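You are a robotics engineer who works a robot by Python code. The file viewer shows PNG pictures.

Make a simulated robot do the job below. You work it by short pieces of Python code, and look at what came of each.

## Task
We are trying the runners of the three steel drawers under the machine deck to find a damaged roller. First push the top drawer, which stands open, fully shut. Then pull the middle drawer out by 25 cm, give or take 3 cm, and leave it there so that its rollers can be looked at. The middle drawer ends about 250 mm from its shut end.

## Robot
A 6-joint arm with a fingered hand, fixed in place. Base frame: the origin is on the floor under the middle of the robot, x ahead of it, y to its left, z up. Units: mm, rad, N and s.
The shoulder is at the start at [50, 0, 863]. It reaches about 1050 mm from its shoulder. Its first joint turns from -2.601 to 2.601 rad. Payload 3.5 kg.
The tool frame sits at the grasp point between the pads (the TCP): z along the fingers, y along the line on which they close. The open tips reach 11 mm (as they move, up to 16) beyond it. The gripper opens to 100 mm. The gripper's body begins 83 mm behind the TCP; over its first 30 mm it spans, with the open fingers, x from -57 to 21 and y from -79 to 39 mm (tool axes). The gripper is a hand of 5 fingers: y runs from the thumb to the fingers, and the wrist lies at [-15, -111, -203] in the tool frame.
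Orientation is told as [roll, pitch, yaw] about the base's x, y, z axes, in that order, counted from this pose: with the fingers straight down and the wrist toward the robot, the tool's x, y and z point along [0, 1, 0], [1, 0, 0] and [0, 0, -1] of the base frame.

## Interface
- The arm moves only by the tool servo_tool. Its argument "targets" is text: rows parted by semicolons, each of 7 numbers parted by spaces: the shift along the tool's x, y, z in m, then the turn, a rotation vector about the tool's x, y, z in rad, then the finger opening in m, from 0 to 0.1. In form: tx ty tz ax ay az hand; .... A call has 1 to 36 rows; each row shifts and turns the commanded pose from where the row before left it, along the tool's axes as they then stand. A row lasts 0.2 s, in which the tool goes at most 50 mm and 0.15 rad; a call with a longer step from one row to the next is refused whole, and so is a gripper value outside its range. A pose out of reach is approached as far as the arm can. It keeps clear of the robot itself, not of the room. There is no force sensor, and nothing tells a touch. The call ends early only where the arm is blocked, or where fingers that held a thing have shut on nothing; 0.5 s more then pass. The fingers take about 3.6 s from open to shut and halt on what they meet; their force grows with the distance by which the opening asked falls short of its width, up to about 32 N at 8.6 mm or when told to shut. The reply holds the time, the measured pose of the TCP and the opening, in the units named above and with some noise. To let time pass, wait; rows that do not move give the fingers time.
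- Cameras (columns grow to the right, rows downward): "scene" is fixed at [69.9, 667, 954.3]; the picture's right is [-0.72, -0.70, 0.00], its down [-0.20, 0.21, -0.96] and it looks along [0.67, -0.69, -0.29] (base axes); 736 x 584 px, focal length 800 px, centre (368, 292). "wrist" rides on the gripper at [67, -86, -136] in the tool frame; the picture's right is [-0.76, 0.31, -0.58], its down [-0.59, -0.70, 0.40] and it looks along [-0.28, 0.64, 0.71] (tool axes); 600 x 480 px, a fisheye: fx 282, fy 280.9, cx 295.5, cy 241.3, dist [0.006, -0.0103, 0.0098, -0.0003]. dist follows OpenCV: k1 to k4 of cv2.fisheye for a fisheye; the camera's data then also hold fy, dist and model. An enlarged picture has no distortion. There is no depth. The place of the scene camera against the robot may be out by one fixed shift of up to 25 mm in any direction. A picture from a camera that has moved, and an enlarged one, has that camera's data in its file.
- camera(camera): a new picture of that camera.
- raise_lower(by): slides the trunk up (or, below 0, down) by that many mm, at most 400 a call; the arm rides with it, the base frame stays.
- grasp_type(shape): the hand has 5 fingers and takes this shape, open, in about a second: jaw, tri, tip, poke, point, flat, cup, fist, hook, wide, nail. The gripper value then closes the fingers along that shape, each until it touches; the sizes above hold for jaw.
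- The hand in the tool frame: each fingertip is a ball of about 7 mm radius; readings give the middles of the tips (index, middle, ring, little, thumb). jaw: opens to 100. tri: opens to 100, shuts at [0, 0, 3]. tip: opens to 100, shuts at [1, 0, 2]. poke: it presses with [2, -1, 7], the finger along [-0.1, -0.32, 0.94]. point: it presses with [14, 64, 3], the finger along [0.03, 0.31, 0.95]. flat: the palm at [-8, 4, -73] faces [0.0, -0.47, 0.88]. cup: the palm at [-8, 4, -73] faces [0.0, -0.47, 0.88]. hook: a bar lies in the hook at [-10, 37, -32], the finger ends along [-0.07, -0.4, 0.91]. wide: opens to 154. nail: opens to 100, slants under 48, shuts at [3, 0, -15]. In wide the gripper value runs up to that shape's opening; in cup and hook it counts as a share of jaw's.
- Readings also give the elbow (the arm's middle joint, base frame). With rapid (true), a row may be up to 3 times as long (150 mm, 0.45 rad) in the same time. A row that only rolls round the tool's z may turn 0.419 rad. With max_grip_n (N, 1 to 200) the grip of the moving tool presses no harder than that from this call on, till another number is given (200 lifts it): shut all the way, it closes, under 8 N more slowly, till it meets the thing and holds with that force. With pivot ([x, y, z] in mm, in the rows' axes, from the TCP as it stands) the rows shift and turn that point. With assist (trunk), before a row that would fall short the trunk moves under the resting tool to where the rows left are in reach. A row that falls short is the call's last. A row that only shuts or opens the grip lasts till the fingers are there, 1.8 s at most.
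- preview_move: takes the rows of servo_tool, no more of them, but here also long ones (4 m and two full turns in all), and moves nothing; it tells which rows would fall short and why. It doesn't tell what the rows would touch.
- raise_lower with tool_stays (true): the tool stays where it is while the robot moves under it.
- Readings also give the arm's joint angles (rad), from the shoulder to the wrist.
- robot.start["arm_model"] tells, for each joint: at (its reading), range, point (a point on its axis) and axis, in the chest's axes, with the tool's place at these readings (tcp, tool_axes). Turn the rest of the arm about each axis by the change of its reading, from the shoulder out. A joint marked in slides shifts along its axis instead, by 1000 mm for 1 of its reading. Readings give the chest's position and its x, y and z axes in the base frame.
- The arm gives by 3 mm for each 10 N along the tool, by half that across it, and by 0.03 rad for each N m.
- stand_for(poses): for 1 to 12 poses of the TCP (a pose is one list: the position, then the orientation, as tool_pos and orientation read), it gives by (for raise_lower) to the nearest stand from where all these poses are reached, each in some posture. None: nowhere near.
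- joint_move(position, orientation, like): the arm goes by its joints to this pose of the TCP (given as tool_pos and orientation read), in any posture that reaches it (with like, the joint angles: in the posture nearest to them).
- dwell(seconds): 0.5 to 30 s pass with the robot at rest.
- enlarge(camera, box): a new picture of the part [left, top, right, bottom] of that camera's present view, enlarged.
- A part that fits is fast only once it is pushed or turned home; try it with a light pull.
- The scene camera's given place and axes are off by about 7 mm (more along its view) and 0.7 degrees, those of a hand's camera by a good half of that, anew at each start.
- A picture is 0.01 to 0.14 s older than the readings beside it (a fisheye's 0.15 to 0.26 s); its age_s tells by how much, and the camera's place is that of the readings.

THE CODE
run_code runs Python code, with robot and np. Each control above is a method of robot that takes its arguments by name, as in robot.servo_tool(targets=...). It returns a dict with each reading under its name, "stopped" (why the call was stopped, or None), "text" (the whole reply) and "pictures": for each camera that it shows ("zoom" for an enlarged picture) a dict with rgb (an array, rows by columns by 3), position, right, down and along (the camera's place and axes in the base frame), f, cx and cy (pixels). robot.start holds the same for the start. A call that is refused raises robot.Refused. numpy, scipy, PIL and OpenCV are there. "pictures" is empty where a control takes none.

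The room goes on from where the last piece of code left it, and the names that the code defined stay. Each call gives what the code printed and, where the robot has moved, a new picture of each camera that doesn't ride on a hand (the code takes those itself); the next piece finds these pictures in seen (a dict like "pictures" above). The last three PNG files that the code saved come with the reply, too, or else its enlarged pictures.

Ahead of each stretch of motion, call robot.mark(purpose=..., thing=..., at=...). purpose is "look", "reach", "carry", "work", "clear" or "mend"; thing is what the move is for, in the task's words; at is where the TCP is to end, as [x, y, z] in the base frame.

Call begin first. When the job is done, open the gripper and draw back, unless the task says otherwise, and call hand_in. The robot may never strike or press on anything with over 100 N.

Request:
begin()

```text
The code runs in /workdir/runs/start0.
t: 0.0
tool_pos: [574.2, -229.4, 845.4]
orientation: [-0.001, 0.0, -0.001]
width: 99.9
shape: jaw
fingertips: [[7.2, 54.6, -0.1], [-11.3, 57.0, 4.3], [-27.9, 56.8, 0.1], [-42.9, 52.6, -20.5], [0.0, -58.0, 3.7]]
joint angles: [0.536, 1.937, 0.0, 0.035, 0.318, -1.372, -0.508]
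elbow: [384.4, -198.6, 1009.6]
trunk travel left (down, up): [-358.0, 352.0]
chest position: [-1.1, 0.2, 863.5]
chest axes: [[1.0, 0.0004, 0.0009], [-0.0004, 1.0, -0.0001], [-0.0009, 0.0001, 1.0]]
at 0 s; pictures: scene
```

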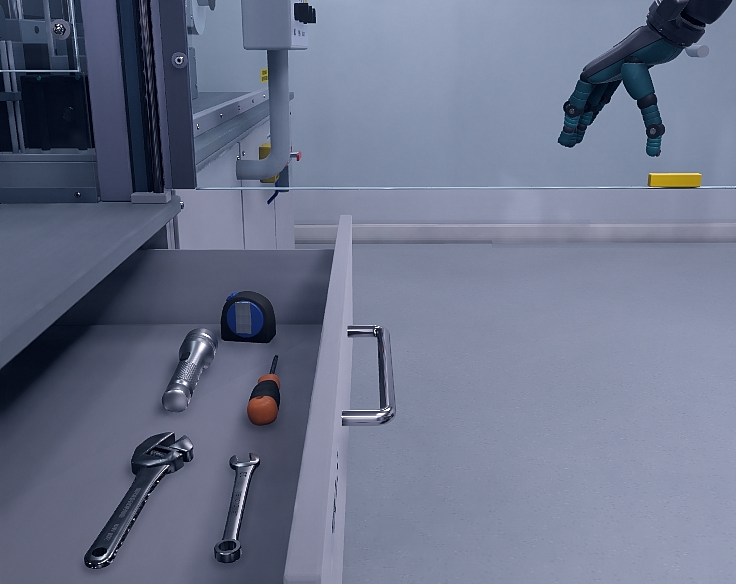

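```python
from PIL import Image
import json
print({k:v for k,v in robot.start.items() if k not in('pictures',)})
r=robot.camera(camera='wrist')
p=r['pictures']['wrist']
print({k:v for k,v in p.items() if k!='rgb'})
Image.fromarray(p['rgb']).resize((1200,960),Image.LANCZOS).save('w0.png')
W0=p
S0=robot.start['pictures']['scene']
print({k:v for k,v in S0.items() if k!='rgb'})
Image.fromarray(S0['rgb']).resize((1472,1168),Image.LANCZOS).save('s0.png')
```

```text
{'stopped': None, 'text': 't: 0.0\ntool_pos: [574.2, -229.4, 845.4]\norientation: [-0.001, 0.0, -0.001]\nwidth: 99.9\nshape: jaw\nfingertips: [[7.2, 54.6, -0.1], [-11.3, 57.0, 4.3], [-27.9, 56.8, 0.1], [-42.9, 52.6, -20.5], [0.0, -58.0, 3.7]]\njoint angles: [0.536, 1.937, 0.0, 0.035, 0.318, -1.372, -0.508]\nelbow: [384.4, -198.6, 1009.6]\ntrunk travel left (down, up): [-358.0, 352.0]\nchest position: [-1.1, 0.2, 863.5]\nchest axes: [[1.0, 0.0004, 0.0009], [-0.0004, 1.0, -0.0001], [-0.0009, 0.0001, 1.0]]', 't': 0.0, 'tool_pos': [574.2, -229.4, 845.4], 'orientation': [-0.001, 0.0, -0.001], 'width': 99.9, 'shape': 'jaw', 'fingertips': [[7.2, 54.6, -0.1], [-11.3, 57.0, 4.3], [-27.9, 56.8, 0.1], [-42.9, 52.6, -20.5], [0.0, -58.0, 3.7]], 'joint angles': [0.536, 1.937, 0.0, 0.035, 0.318, -1.372, -0.508], 'elbow': [384.4, -198.6, 1009.6], 'trunk travel left (down, up)': [-358.0, 352.0], 'chest position': [-1.1, 0.2, 863.5], 'chest axes': [[1.0, 0.0004, 0.0009], [-0.0004, 1.0, -0.0001], [-0.0009, 0.0001, 1.0]], 'arm_model': {'at': [0.53494, 1.93662, 0.0, 0.03473, 0.31835, -1.37165, -0.50737], 'range': [[-2.56563, 2.56563], [0.66323, 2.40855], [0.0, 0.0], [0.0, 0.33161], [-2.86234, 2.86234], [-2.00713, 2.00713], [-3.00197, 3.00197]], 'point': [[50.7, -0.1, -129.7], [50.8, -0.1, 0.3], [340.1, -171.5, 128.8], [384.1, -197.6,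 148.3], [384.1, -197.6, 148.3], [464.5, -245.2, 184.0], [503.6, -245.2, 132.1]], 'axis': [[-0.0009, 0.0001, -1.0], [-0.5098, -0.8603, 0.0004], [0.0, 0.0, 0.0], [0.8037, -0.4761, 0.3569], [0.8037, -0.4761, 0.3569], [-0.3881, -0.8741, -0.2921], [0.6011, 0.0002, -0.7992]], 'slides': [False, False, False, True, False, False, False], 'tcp': [575.5, -230.2, -19.0], 'tool_axes': [[-0.0002, 1.0, 0.0], [1.0, 0.0002, -0.0009], [-0.0009, 0.0, -1.0]]}}
{'position': array([ 487.8, -162.3,  980.9]), 'right': array([ 0.3064, -0.7562,  0.5782]), 'down': array([-0.7024, -0.5895, -0.3988]), 'along': array([ 0.6424, -0.2839, -0.7117]), 'f': 282.0, 'cx': 295.5, 'cy': 241.3, 'fy': 280.9, 'dist': array([ 0.006 , -0.0103,  0.0098, -0.0003]), 'model': 'fisheye', 'age_s': 0.241}
{'position': array([ 69.9, 667. , 954.3]), 'right': array([-0.7177, -0.6963,  0.    ]), 'down': array([-0.1992,  0.2053, -0.9582]), 'along': array([ 0.6672, -0.6877, -0.286 ]), 'f': 800.5, 'cx': 368.0, 'cy': 292.0, 'age_s': 0.05}
at 0 s; pictures: w0.png, s0.png
```

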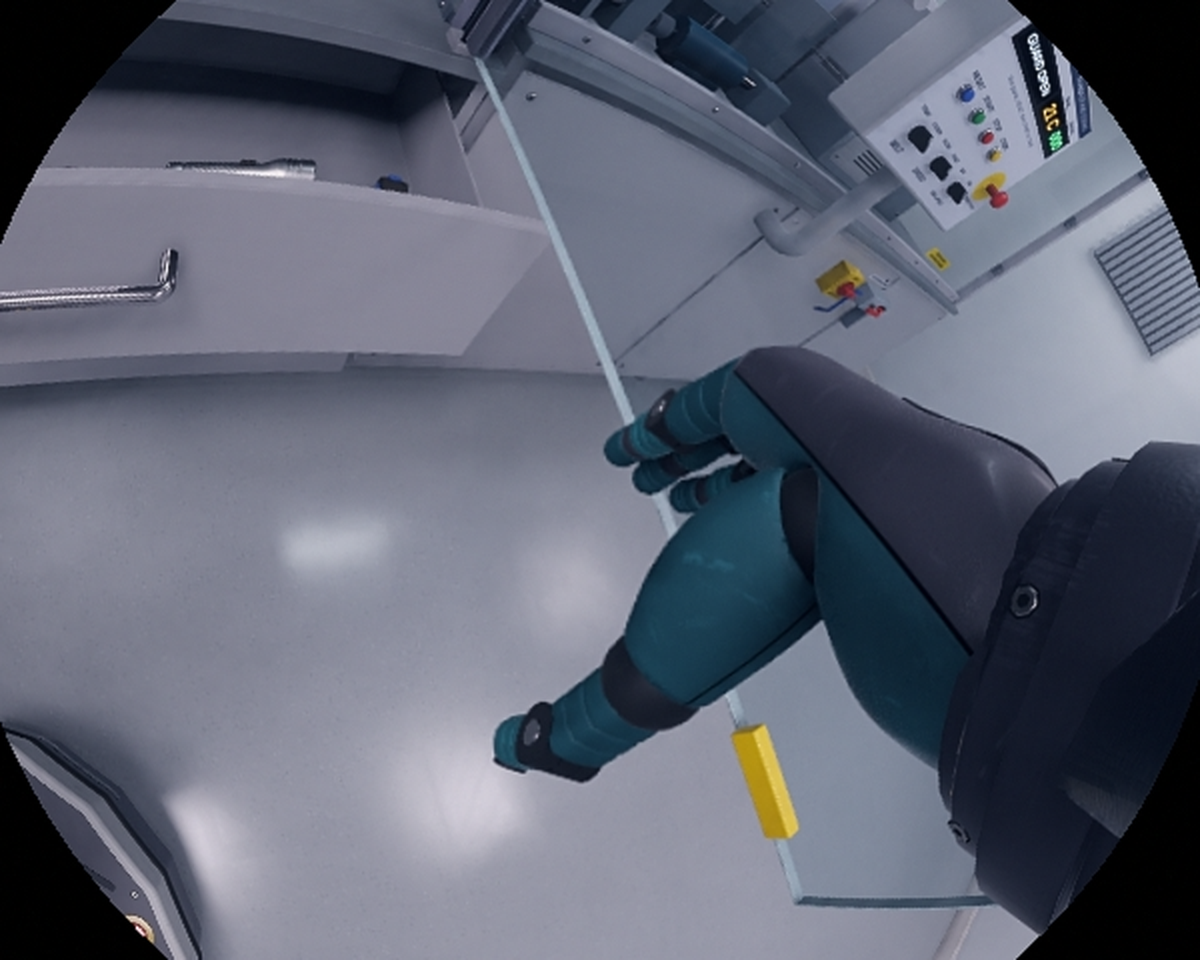

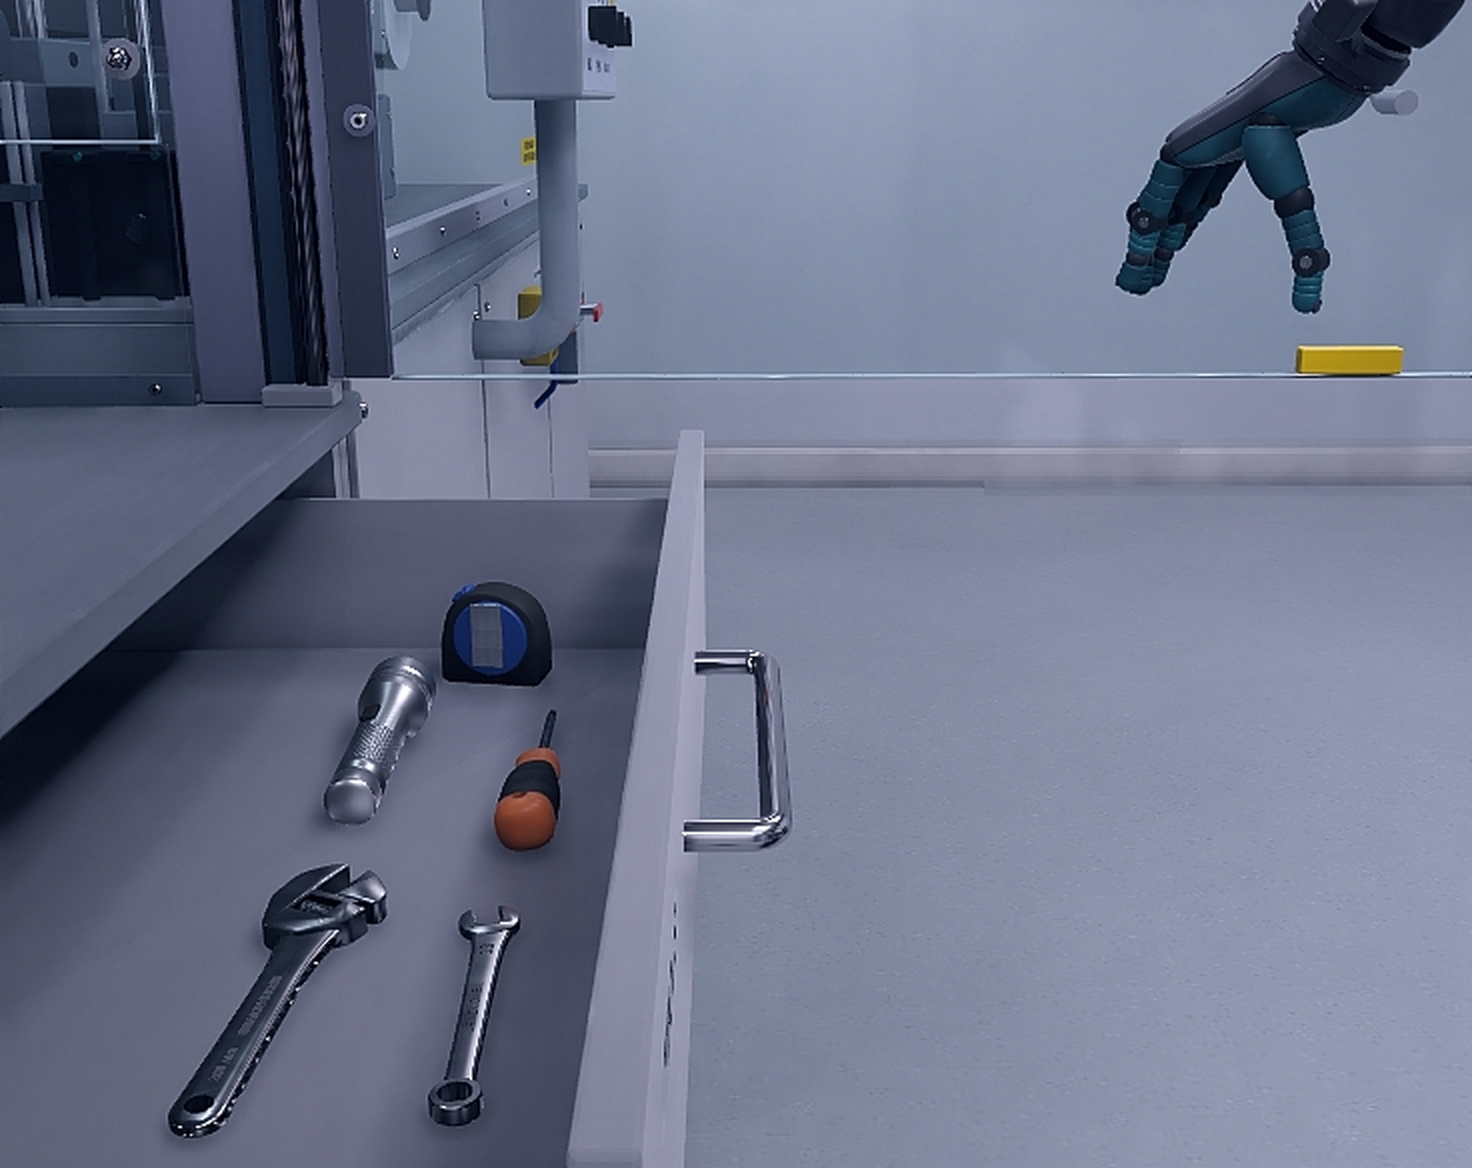

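```python
import cv2
from scipy.spatial.transform import Rotation as Rot
np.set_printoptions(precision=3,suppress=True)
def ray(p,u,v):
    if p.get('model')=='fisheye':
        K=np.array([[p['f'],0,p['cx']],[0,p['fy'],p['cy']],[0,0,1.]])
        x=(u-p['cx'])/p['f'];y=(v-p['cy'])/p['fy'];td=np.hypot(x,y);k=p['dist']
        t=td
        for i in range(20):
            t=t-(t*(1+k[0]*t**2+k[1]*t**4+k[2]*t**6+k[3]*t**8)-td)/(1+3*k[0]*t**2+5*k[1]*t**4+7*k[2]*t**6+9*k[3]*t**8)
        d=np.array([np.sin(t)*x/td,np.sin(t)*y/td,np.cos(t)])
    else:
        d=np.array([(u-p['cx'])/p['f'],(v-p['cy'])/p.get('fy',p['f']),1.])
    d=d[0]*np.array(p['right'])+d[1]*np.array(p['down'])+d[2]*np.array(p['along'])
    return np.array(p['position'],float),d/np.linalg.norm(d)
def proj(p,X):
    d=np.array(X,float)-p['position']
    x,y,z=d@p['right'],d@p['down'],d@p['along']
    if p.get('model')=='fisheye':
        r=np.hypot(x,y);t=np.arctan2(r,z);k=p['dist']
        td=t*(1+k[0]*t**2+k[1]*t**4+k[2]*t**6+k[3]*t**8)
        return np.array([p['cx']+p['f']*td*x/r,p['cy']+p['fy']*td*y/r])
    return np.array([p['cx']+p['f']*x/z,p['cy']+p.get('fy',p['f'])*y/z])
def tri(*rays):
    A=np.zeros((3,3));b=np.zeros(3)
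    for o,d in rays:
        M=np.eye(3)-np.outer(d,d);A+=M;b+=M@o
    X=np.linalg.solve(A,b)
    return X,[round(float(np.linalg.norm(np.cross(X-o,d))),1) for o,d in rays]
def onz(r,z):
    o,d=r;return o+d*(z-o[2])/d[2]
def onplane(r,P,n):
    o,d=r;return o+d*((P-o)@n)/(d@n)
for name,s,w in [('far post base',(697,660),(170,255)),('far corner',(765,660),(163,292)),('front top far',(703,431),(548,222)),('yellow inner top',(1298,347),(750,727)),('yellow outer',(1403,347),(785,835)),('door hinge low',(395,377),(478,60)),('torch head',(405,680),(312,168))]:
    print(name,tri(ray(S0,s[0]/2,s[1]/2),ray(W0,w[0]/2,w[1]/2)))
z=robot.enlarge(camera='wrist',box=[0,40,300,280])['pictures']['zoom'];Z1=z
Image.fromarray(z['rgb']).save('z1.png');print(z['rgb'].shape)
z=robot.enlarge(camera='scene',box=[280,290,460,450])['pictures']['zoom'];Z2=z
Image.fromarray(z['rgb']).save('z2.png')
z=robot.enlarge(camera='scene',box=[100,130,380,330])['pictures']['zoom'];Z3=z
Image.fromarray(z['rgb']).save('z3.png')
```

```text
far post base (array([692.901,  66.557, 658.181]), [9.7, 9.7])
far corner (array([664.637,  41.726, 659.207]), [10.8, 10.8])
front top far (array([ 887.924, -134.088,  737.87 ]), [10.7, 10.7])
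yellow inner top (array([ 570.863, -370.967,  798.575]), [19.4, 19.4])
yellow outer (array([ 528.313, -437.066,  789.679]), [22.0, 22.0])
door hinge low (array([1012.703,   36.755,  775.151]), [1.6, 1.6])
torch head (array([923.067, 109.763, 601.591]), [11.5, 11.5])
(600, 600, 3)
at 0 s; pictures: z1.png, z2.png, z3.png
```

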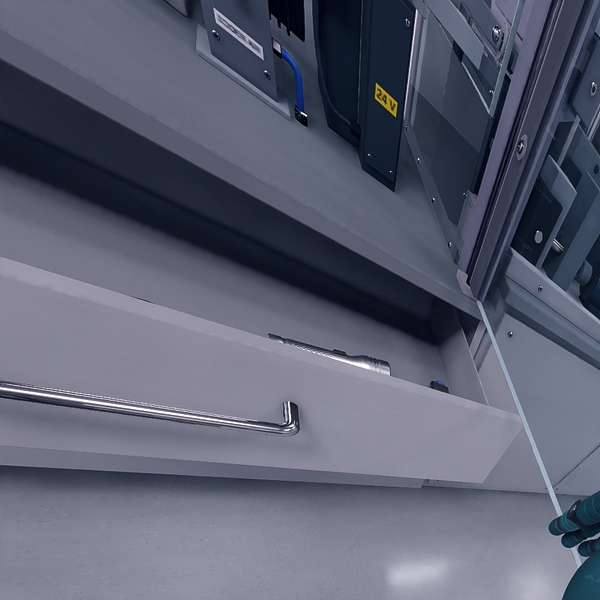

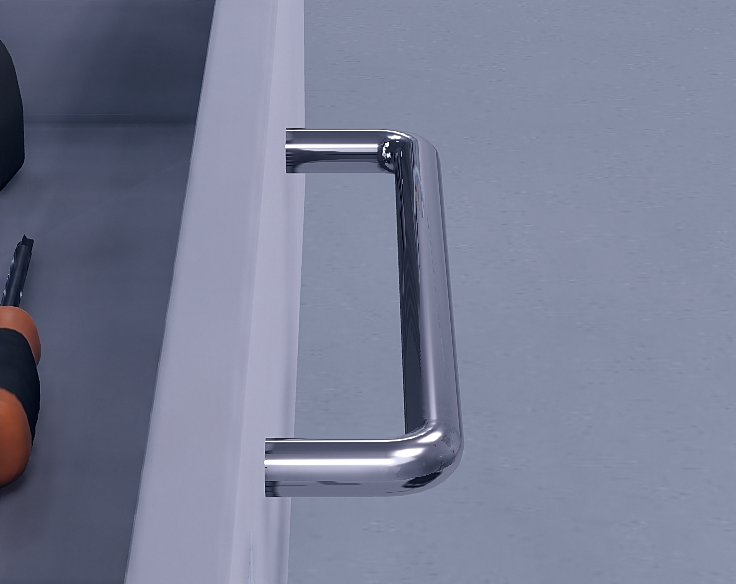

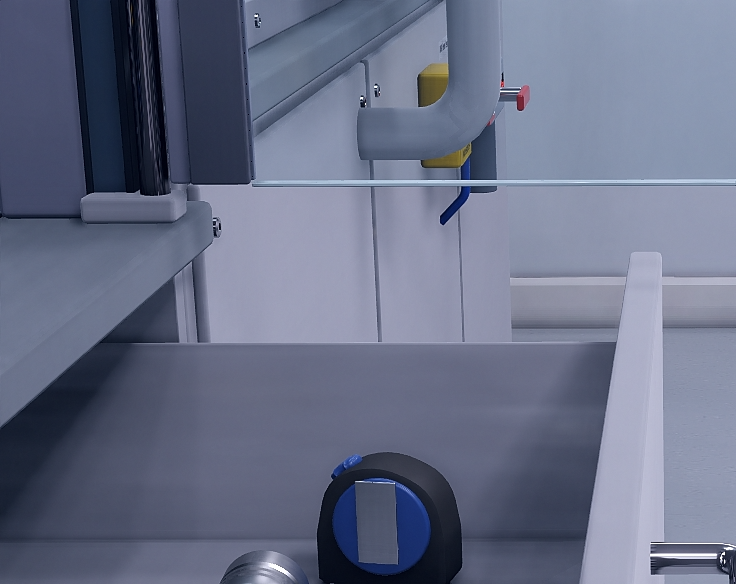

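```python
R0=np.array([[0,1,0],[1,0,0],[0,0,-1.]]).T
def Rof(o): return Rot.from_euler('xyz',o).as_matrix()@R0
def oof(R): return Rot.from_matrix(R@R0.T).as_euler('xyz')
st=robot.start
def tips(r): return np.array(r['tool_pos'])+np.array(r['fingertips'])@Rof(r['orientation']).T
from PIL import ImageDraw
def draw(p,pts,fn,sc=1,rad=3):
    im=Image.fromarray(p['rgb']);im=im.resize((im.width*sc,im.height*sc),Image.LANCZOS);d=ImageDraw.Draw(im)
    for X in pts:
        u,v=proj(p,X)*sc
        d.ellipse([u-rad,v-rad,u+rad,v+rad],outline=(255,0,0))
    im.save(fn)
T=tips(st);print(T)
Z4=robot.enlarge(camera='scene',box=[540,40,720,200])['pictures']['zoom']
draw(Z4,T,'z1.png')
print([proj(Z4,t) for t in T],{k:v for k,v in Z4.items() if k!='rgb'})
Z5=robot.enlarge(camera='wrist',box=[220,190,430,460])['pictures']['zoom']
draw(Z5,T,'z2.png')
print([proj(Z5,t) for t in T],{k:v for k,v in Z5.items() if k!='rgb'})
Z6=robot.enlarge(camera='wrist',box=[130,80,310,220])['pictures']['zoom']
draw(Z6,[],'z3.png',2)
```

```text
[[ 628.807 -222.255  845.493]
 [ 631.189 -240.761  841.111]
 [ 630.972 -257.357  845.328]
 [ 626.757 -272.332  865.943]
 [ 516.2   -229.346  841.7  ]]
[array([ 39.065, 374.203]), array([ 61.264, 382.227]), array([ 87.85 , 366.644]), array([124.511, 305.879]), array([349.672, 410.304])] {'position': array([ 69.9, 667. , 954.3]), 'right': array([-0.718, -0.696,  0.   ]), 'down': array([-0.199,  0.205, -0.958]), 'along': array([ 0.667, -0.688, -0.286]), 'f': 2921.8, 'cx': -588.3, 'cy': 919.8, 'age_s': 0.05}
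[array([248.541,  70.406]), array([273.828,  95.178]), array([305.505, 112.875]), array([360.892, 122.359]), array([153.782, 347.105])] {'position': array([ 487.8, -162.3,  980.9]), 'right': array([ 0.306, -0.756,  0.578]), 'down': array([-0.702, -0.59 , -0.399]), 'along': array([ 0.642, -0.284, -0.712]), 'f': 462.5, 'cx': 225.3, 'cy': 92.4, 'age_s': 0.241}
at 0 s; pictures: z1.png, z2.png, z3.png
```

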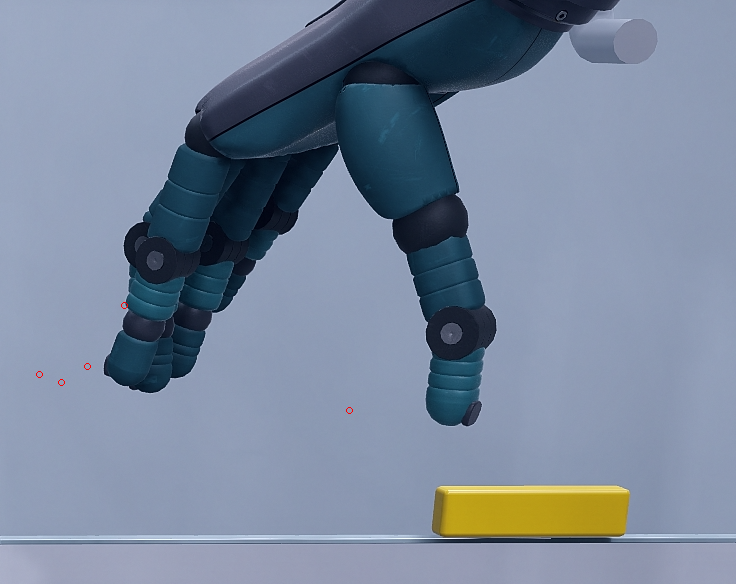

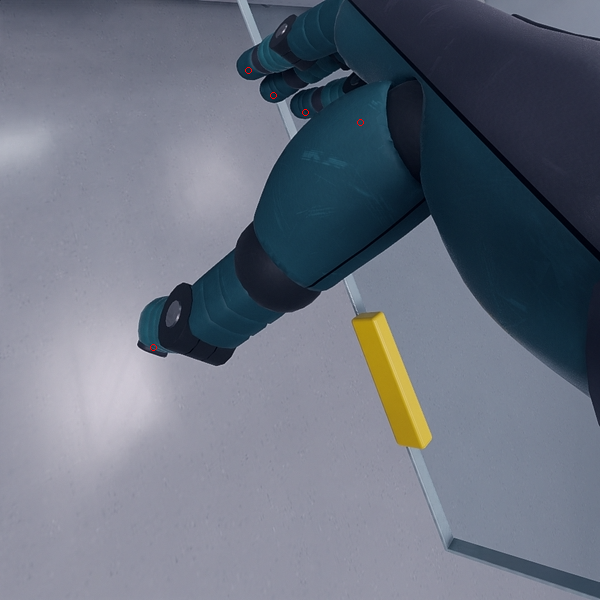

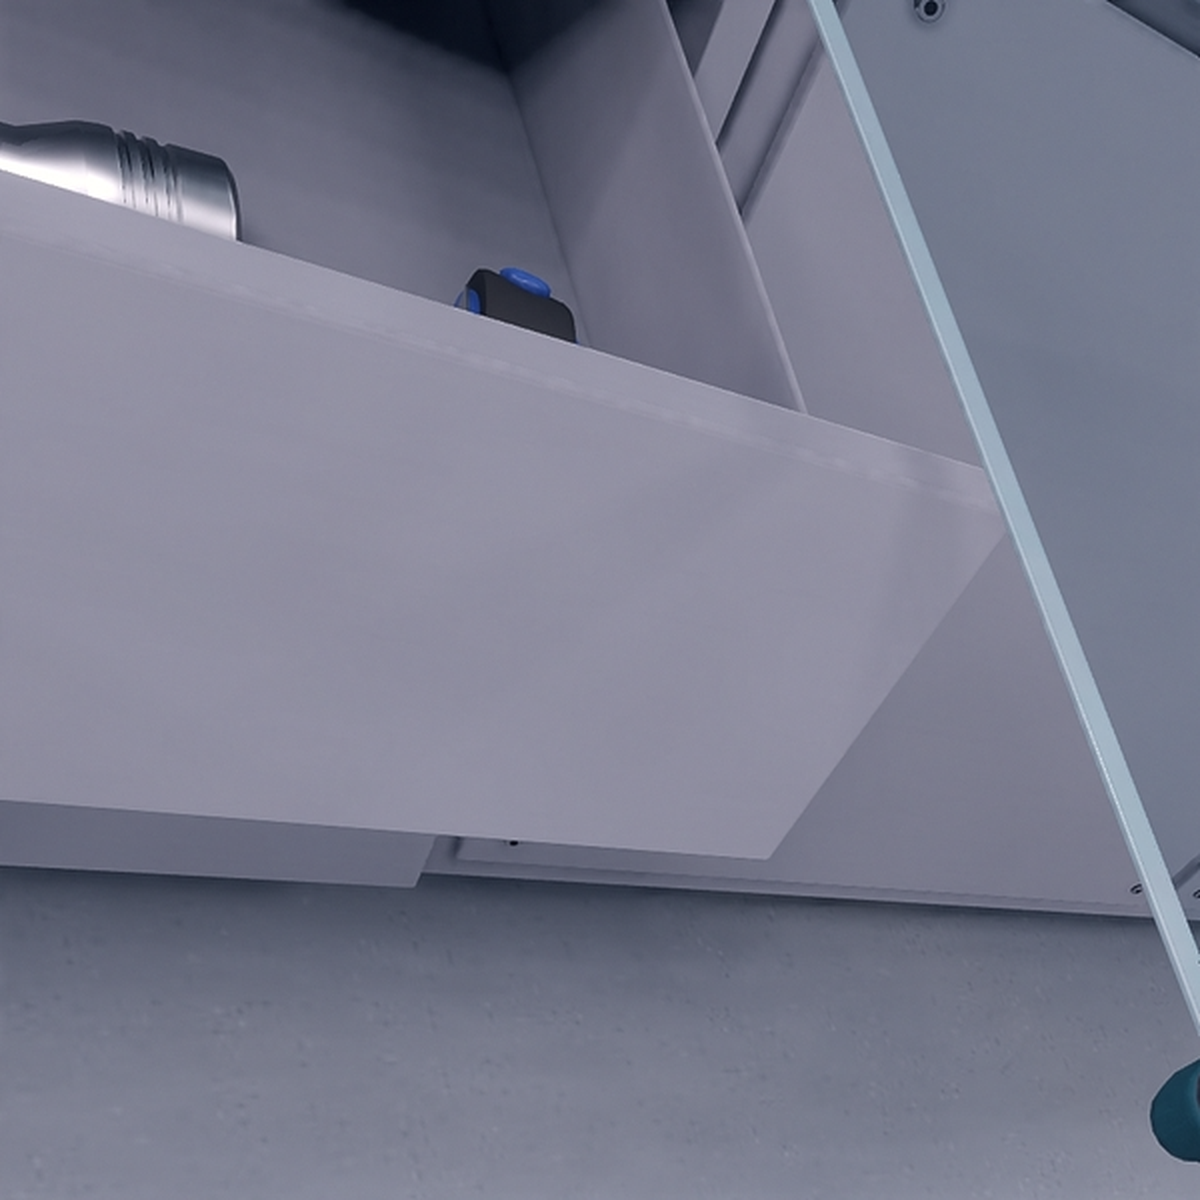

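```python
Z7=robot.enlarge(camera='wrist',box=[200,0,320,100])['pictures']['zoom'];draw(Z7,[],'z1.png',2)
Z8=robot.enlarge(camera='wrist',box=[0,80,130,210])['pictures']['zoom'];draw(Z8,[],'z2.png',2)
Z9=robot.enlarge(camera='wrist',box=[360,80,470,190])['pictures']['zoom'];draw(Z9,[],'z3.png',2)
```

```text
at 0 s; pictures: z1.png, z2.png, z3.png
```

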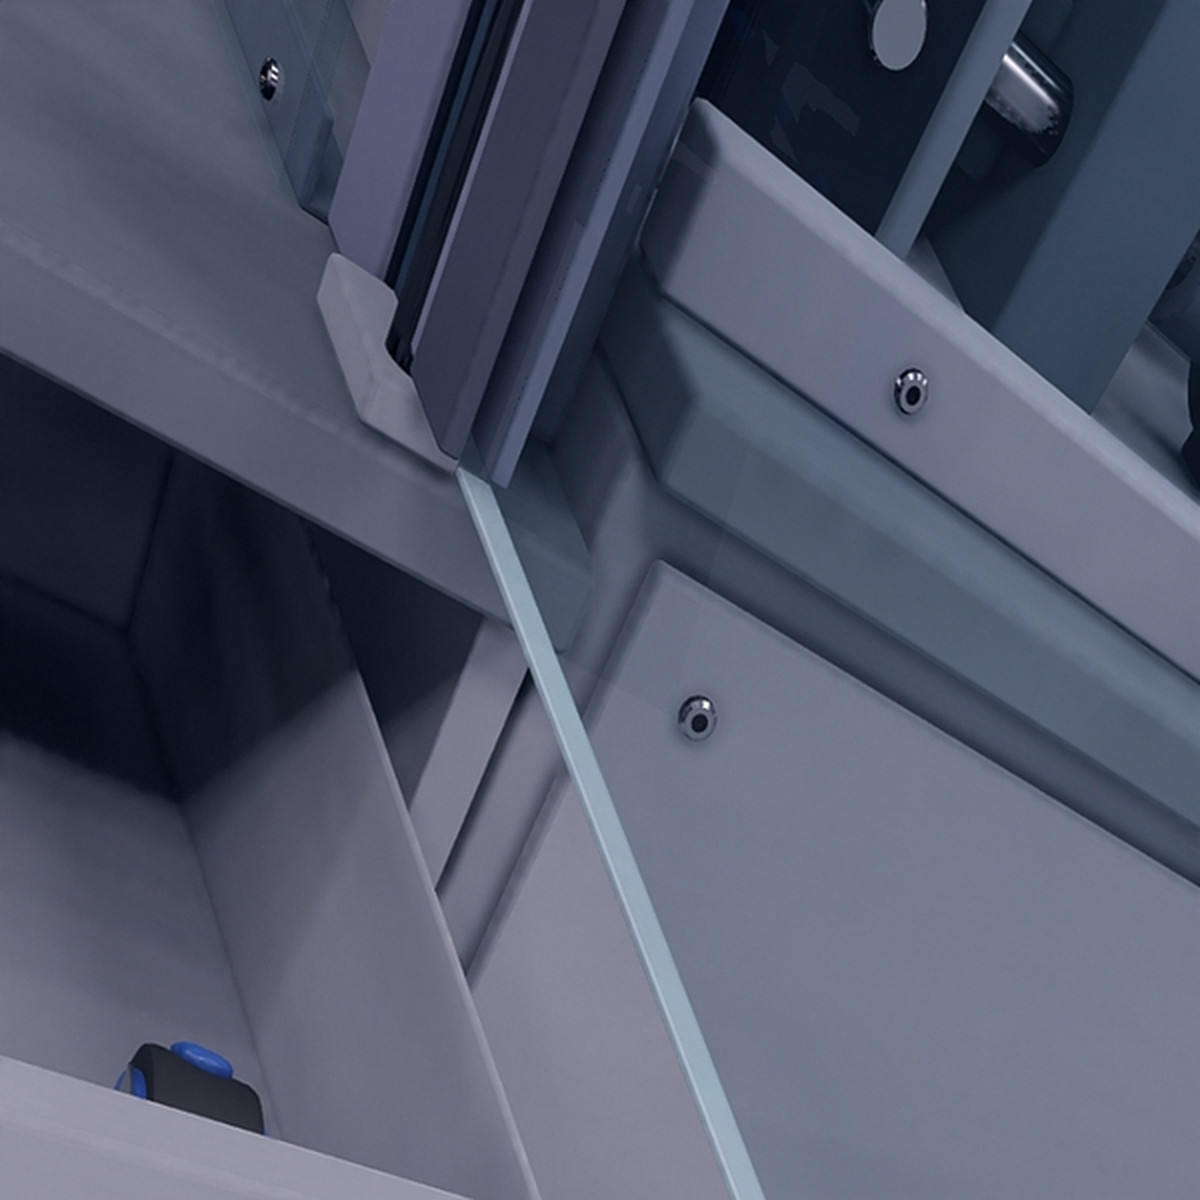

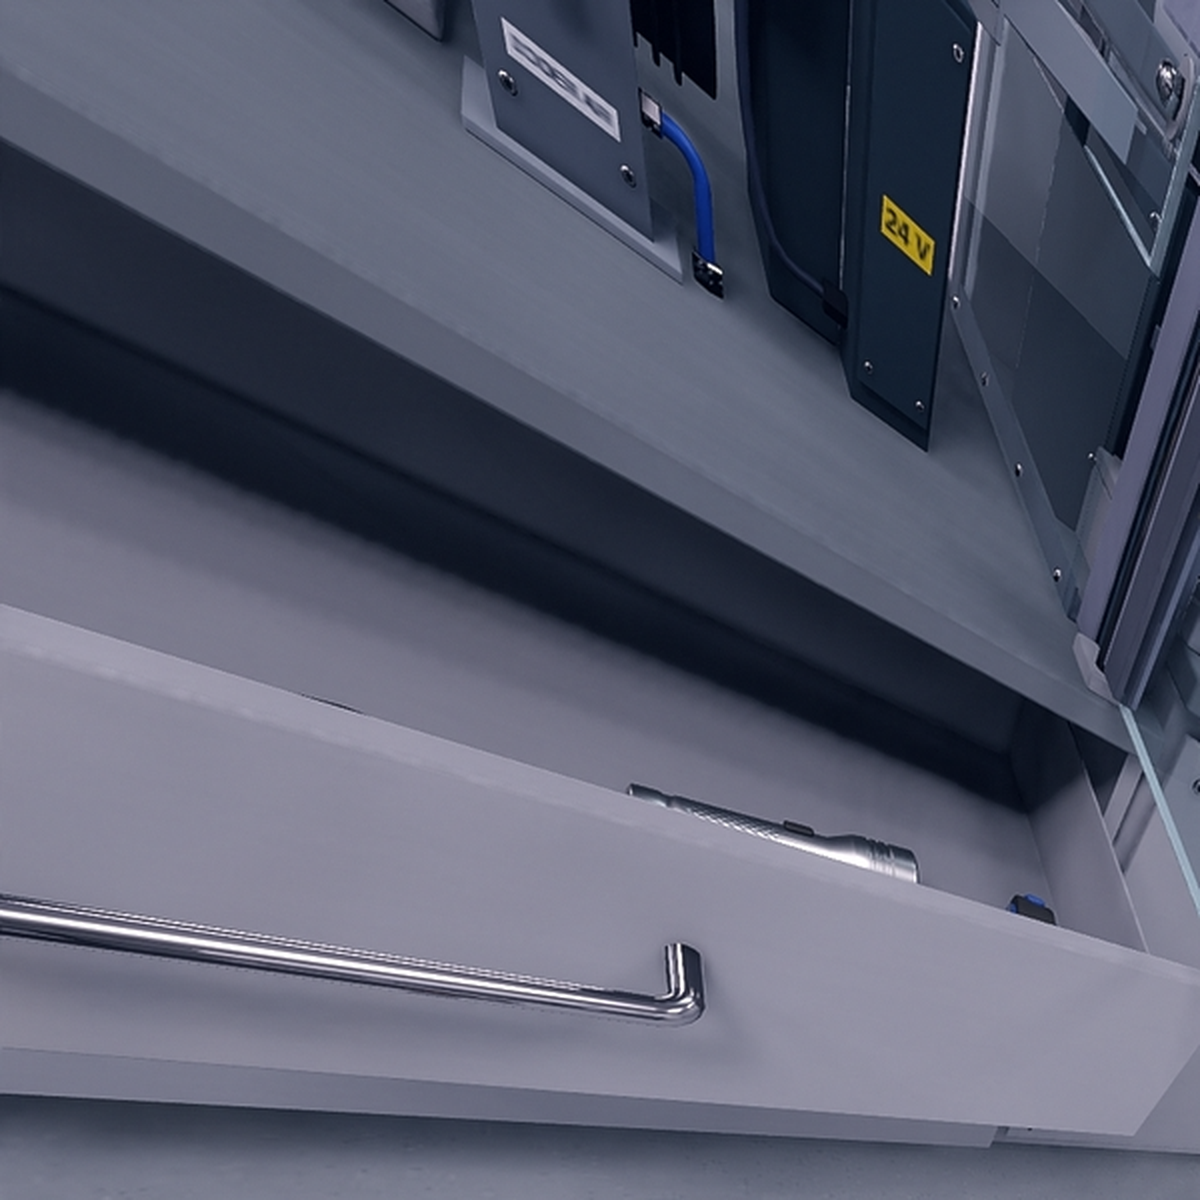

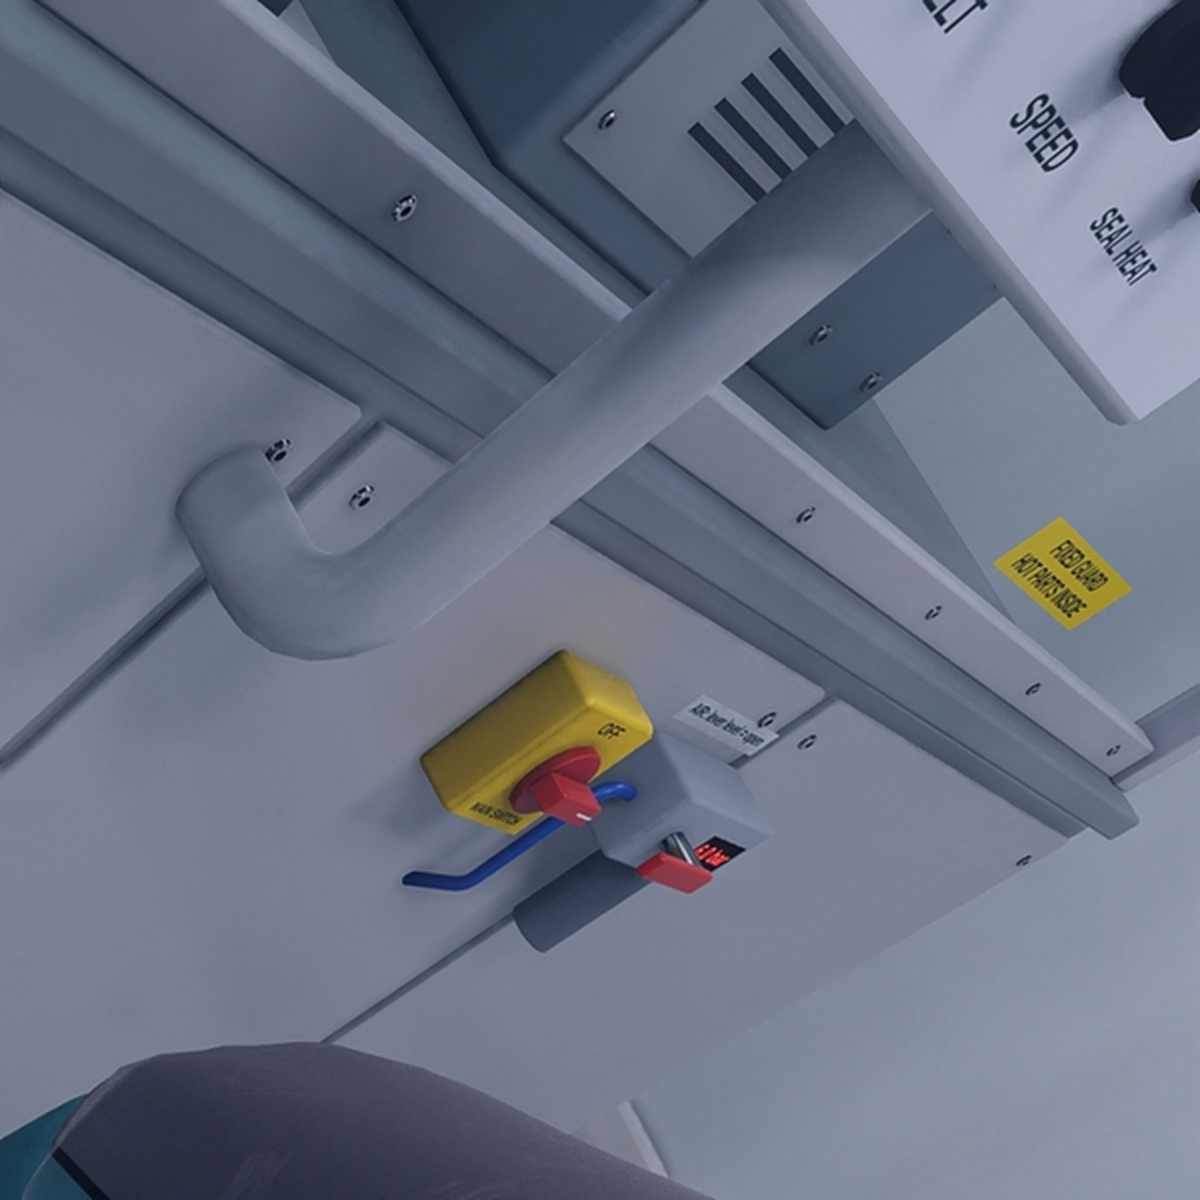

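```python
from scipy.optimize import least_squares
def adj(p,dp,dr):
    q=dict(p);Rm=Rot.from_rotvec(dr).as_matrix()
    q['position']=np.array(p['position'])+dp
    for k in('right','down','along'): q[k]=Rm@np.array(p[k])
    return q
C={'screwA':((Z3,217,227),(Z7,349,359.5)),'screwB':((Z3,257,20),(Z7,455.5,195.5)),'blue':((Z3,347,465),(Z7,101,529)),
'screwD':((S0,78,194.5),(Z7,135,39.5)),'e1':((Z3,362,101),(Z9,139,225.5)),'e2':((Z3,377,90),(Z9,181,248.5)),'tube':((Z3,443,222),(Z9,203,439.5)),
'lever':((Z3,523,97),(Z9,337.5,436.5)),'post':((Z2,286,150),(Z8,342,478.5)),'yellow':((Z4,531,511),(Z5,392,380)),'hinge':((Z3,253,183),(Z7,237,239)),
'thcap':((Z4,451,333),(Z5,173,313)),'ixcap':((Z4,154,260),(Z5,283,32))}
known=[(Z4,130,365,T[0],'s',2),(Z4,450,402,T[4],'s',3),(Z5,252,65,T[0],'w',2),(Z5,275,88,T[1],'w',2),(Z5,306,104,T[2],'w',2),(Z5,160,322,T[4],'w',4)]
# lines: (pic,kind,(u,v),(u,v),dir) dir: 'u' along the front, 'n' normal, 'z'
L=[(Z8,'w',(0,303),(600,485),'u'),(Z8,'w',(0,523),(567,567),'u'),(Z8,'w',(0,69),(565,376),'u'),(Z6,'w',(503,268),(384,429),'z'),(Z6,'w',(334,0),(402,206),'n'),
(S0,'s',(340,216),(284,578),'u'),(Z3,'s',(205,251),(0,425),'u'),(Z3,'s',(110,343),(610,343),'n'),(Z3,'s',(373,190),(381,342),'z'),(Z9,'w',(356,191),(576,374),'u'),(Z9,'w',(0,383),(100,286),'z')]
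def res(x):
    cs=lambda p:adj(p,x[0:3],x[3:6]);cw=lambda p:adj(p,x[6:9],x[9:12]);c={'s':cs,'w':cw}
    out=list(x[0:3]/15)+list(x[3:6]/0.008)+list(x[6:9]/2.5)+list(x[9:12]/0.005)
    for k,(a,b) in C.items():
        o1,d1=ray(cs(a[0]),*a[1:]);o2,d2=ray(cw(b[0]),*b[1:]);n=np.cross(d1,d2);n/=np.linalg.norm(n)
        out.append((o1-o2)@n/1.5)
    for p,u,v,X,k,s in known:
        o,d=ray(c[k](p),u,v);out+=list(np.cross(X-o,d)/s)
    D={'n':np.array([np.cos(x[12]),np.sin(x[12]),0]),'u':np.array([-np.sin(x[12]),np.cos(x[12]),0]),'z':np.array([0,0,1.])}
    for p,k,a,b,dd in L:
        n=np.cross(ray(c[k](p),*a)[1],ray(c[k](p),*b)[1]);n/=np.linalg.norm(n);out.append(n@D[dd]/0.004)
    return np.array(out)
x0=np.zeros(13);x0[12]=0.77
sol=least_squares(res,x0,x_scale=[10]*3+[.01]*3+[3]*3+[.01]*4);X=sol.x
print(X,np.degrees(X[12]));print(sol.fun)
cs=lambda p:adj(p,X[0:3],X[3:6]);cw0=lambda p:adj(p,X[6:9],X[9:12])
th=X[12];N=np.array([np.cos(th),np.sin(th),0]);U=np.array([-np.sin(th),np.cos(th),0]);Zv=np.array([0,0,1.])
F=np.array([N,U,Zv])
for k,(a,b) in C.items():
    P,e=tri(ray(cs(a[0]),*a[1:]),ray(cw0(b[0]),*b[1:]));print(k,P,F@P,e)
print('tool',F@st['tool_pos'],'shoulder',F@[50,0,863],'scene cam',F@cs(S0)['position'])
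```

```text
[ 32.919 -12.195  -1.859   0.006   0.001   0.008  -4.8    -0.674   1.192
   0.006  -0.002  -0.002   0.778] 44.5937486464605
[ 2.195 -0.813 -0.124  0.807  0.099  0.975 -1.92  -0.27   0.477  1.264
 -0.38  -0.372 -1.193  5.544 -1.26  -1.509  0.171 -0.346 -0.638  0.651
  0.183 -0.019 -1.212  0.025  0.157  0.57   0.345 -0.03   0.453  0.119
  0.741 -0.371 -0.207 -0.307  0.008 -0.194  0.115  0.098 -0.364  0.357
  0.182 -0.513  0.286 -0.844 -1.813 -0.04   3.435  1.76   0.559 -1.048
  0.973 -0.618  1.413  6.28 ]
screwA [1140.656    1.938  728.211] [ 813.625 -799.447  728.211] [0.9, 0.9]
screwB [1111.764  -16.324  840.679] [ 780.229 -792.166  840.679] [4.2, 4.2]
blue [974.357  39.013 629.119] [ 721.232 -656.291  629.119] [0.9, 0.9]
screwD [1134.772  166.716  766.624] [ 925.122 -677.977  766.624] [1.1, 1.1]
e1 [1521.705 -383.635  729.075] [  814.27  -1341.539   729.075] [0.1, 0.1]
e2 [1573.953 -438.001  729.044] [  813.306 -1416.936   729.044] [0.3, 0.3]
tube [1846.701 -718.048  542.036] [  810.917 -1807.847   542.036] [0.5, 0.5]
lever [1814.442 -806.865  667.071] [  725.589 -1848.446   667.071] [0.5, 0.5]
post [703.3    79.123 654.504] [ 556.372 -437.425  654.504] [0.1, 0.1]
yellow [ 567.26  -408.196  780.203] [ 117.363 -688.936  780.203] [0.0, 0.0]
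hinge [1033.232   46.135  771.429] [ 768.158 -692.554  771.429] [0.9, 0.9]
thcap [ 516.872 -221.595  862.127] [ 212.49  -520.682  862.127] [0.0, 0.0]
ixcap [ 618.052 -215.147  879.504] [ 289.068 -587.126  879.504] [0.1, 0.1]
tool [ 247.833 -566.488  845.4  ] shoulder [ 35.605 -35.104 863.   ] scene cam [532.94  394.101 952.441]
at 0 s; pictures: none, as the robot has not moved
```

```python
C.pop('screwB',None)
sol=least_squares(res,x0,x_scale=[10]*3+[.01]*3+[3]*3+[.01]*4,loss='soft_l1',f_scale=1.5);X=sol.x
print(X,np.degrees(X[12]));print(sol.fun)
th=X[12];N=np.array([np.cos(th),np.sin(th),0]);U=np.array([-np.sin(th),np.cos(th),0]);F=np.array([N,U,Zv])
PP={}
for k,(a,b) in C.items():
    P,e=tri(ray(cs(a[0]),*a[1:]),ray(cw0(b[0]),*b[1:]));PP[k]=P;print(k,F@P,e)
zp=PP['post'][2]
for nm,uv in [('far base',(286,150)),('far corner',(417,151)),('near base',(265,467)),('near corner',(434,467)),('near top',(300,438)),('near bot',(300,497))]:
    print(nm,F@onz(ray(cs(Z2),*uv),zp))
print('bar edges',F@onz(ray(cs(Z2),401,300),zp),F@onz(ray(cs(Z2),453,300),zp))
for nm,p,uv in [('front bottom far',Z6,(384,429)),('front top far',Z6,(506,263)),('front bottom l',Z8,(0,523)),('front top l',Z8,(0,323))]:
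    print(nm,F@onplane(ray(cw0(p),*uv),PP['post'],N))
for nn in (780,795,810):
    print(nn,'lowest corner',F@onplane(ray(cw0(Z6),207,443),N*nn,N),'deck lower edge',F@onplane(ray(cw0(Z7),0,176),N*nn,N),F@onplane(ray(cs(Z3),0,425),N*nn,N),'carcass',F@onplane(ray(cw0(Z7),241,308),N*nn,N),F@onplane(ray(cs(Z3),176,300),N*nn,N))
print('door corner',F@onz(ray(cw0(Z5),448,546),PP['hinge'][2]),onz(ray(cw0(Z5),448,546),PP['hinge'][2]))
```

```text
[25.426 -6.827 -1.483  0.005  0.003  0.011 -4.767  0.247  1.034  0.
 -0.    -0.003  0.783] 44.8412747733801
[ 1.695 -0.455 -0.099  0.59   0.34   1.436 -1.907  0.099  0.414  0.01
 -0.096 -0.517 -0.075 -0.333  0.019  0.601 -0.039 -0.434  0.407  0.571
 -0.093 -0.029 -0.631  0.267  0.561  0.351 -0.097  0.372  0.13   0.363
 -0.387 -0.144 -0.349 -0.036 -0.161  0.052  0.037 -0.366  0.295  0.164
 -0.476  0.267 -0.767 -1.296 -0.322  1.882  1.84   0.4   -1.167  0.384
 -1.251  0.853  7.886]
screwA [ 815.588 -807.352  724.193] [0.1, 0.1]
blue [ 721.816 -662.323  624.353] [0.2, 0.2]
screwD [ 928.774 -684.936  762.396] [0.0, 0.0]
e1 [  816.798 -1360.471   724.936] [0.5, 0.5]
e2 [  815.96  -1438.029   724.852] [0.0, 0.0]
tube [  814.041 -1844.848   533.163] [0.3, 0.3]
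lever [  727.51  -1886.845   661.147] [0.3, 0.3]
post [ 555.315 -440.546  650.959] [0.4, 0.4]
yellow [ 112.952 -691.012  780.09 ] [0.1, 0.1]
hinge [ 769.632 -698.599  768.105] [0.0, 0.0]
thcap [ 209.791 -521.043  862.552] [0.5, 0.5]
ixcap [ 286.464 -587.832  879.786] [0.2, 0.2]
far base [ 555.635 -441.453  650.959]
far corner [ 515.585 -440.361  650.959]
near base [ 555.369 -221.863  650.959]
near corner [ 515.829 -221.717  650.959]
near top [ 547.477 -237.537  650.959]
near bot [ 546.883 -206.282  650.959]
bar edges [ 522.128 -322.722  650.959] [ 508.245 -322.664  650.959]
front bottom far [ 555.315 -752.927  528.126]
front top far [ 555.315 -754.392  716.28 ]
front bottom l [ 555.315 -220.533  525.212]
front top l [ 555.315 -305.652  718.949]
780 lowest corner [ 780.   -739.77  156.83] deck lower edge [ 780.    -597.273  736.978] [ 780.    -308.838  748.303] carcass [ 780.    -717.604  736.5  ] [ 780.    -562.933  735.848]
795 lowest corner [ 795.    -747.497  134.4  ] deck lower edge [ 795.    -601.127  730.319] [ 795.    -351.957  735.877] carcass [ 795.    -724.729  729.828] [ 795.    -621.491  722.666]
810 lowest corner [ 810.    -755.225  111.969] deck lower edge [ 810.    -604.981  723.66 ] [ 810.    -395.077  723.452] carcass [ 810.    -731.854  723.155] [ 810.    -680.048  709.483]
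door corner [  22.007 -699.029  768.105] [ 508.521 -480.138  768.105]
at 0 s; pictures: none, as the robot has not moved
```

```python
def B(n,u,z): return n*N+u*U+z*Zv
robot.mark(purpose='reach',thing='top drawer',at=B(475,-505,590).round().tolist())
r=robot.grasp_type(shape='hook');print(r['text']);cur=r
Z10=robot.enlarge(camera='scene',box=[520,10,730,190])['pictures']['zoom']
Rc=Rof(r['orientation'])
draw(cs(Z10),list(tips(r))+[np.array(r['tool_pos'])+Rc@[x,37,-32] for x in(-50,-30,-10,10,30)],'z1.png',2)
w=robot.camera(camera='wrist')['pictures']['wrist'];draw(cw0(w),list(tips(r)),'z2.png',2)
```

```text
t: 1.6
tool_pos: [574.1, -229.7, 845.3]
orientation: [-0.001, 0.001, -0.001]
width: 39.9
shape: hook
fingertips: [[8.6, 44.0, -7.9], [-11.6, 50.0, -2.3], [-29.3, 43.5, -7.7], [-48.3, 33.9, -21.5], [48.3, 49.0, -38.6]]
joint angles: [0.536, 1.937, 0.0, 0.035, 0.318, -1.372, -0.508]
elbow: [384.4, -198.6, 1009.6]
trunk travel left (down, up): [-358.0, 352.0]
chest position: [-1.1, 0.2, 863.5]
chest axes: [[1.0, 0.0, 0.0009], [0.0, 1.0, -0.0001], [-0.0009, 0.0001, 1.0]]
at 2 s; pictures: scene, z1.png, z2.png
```

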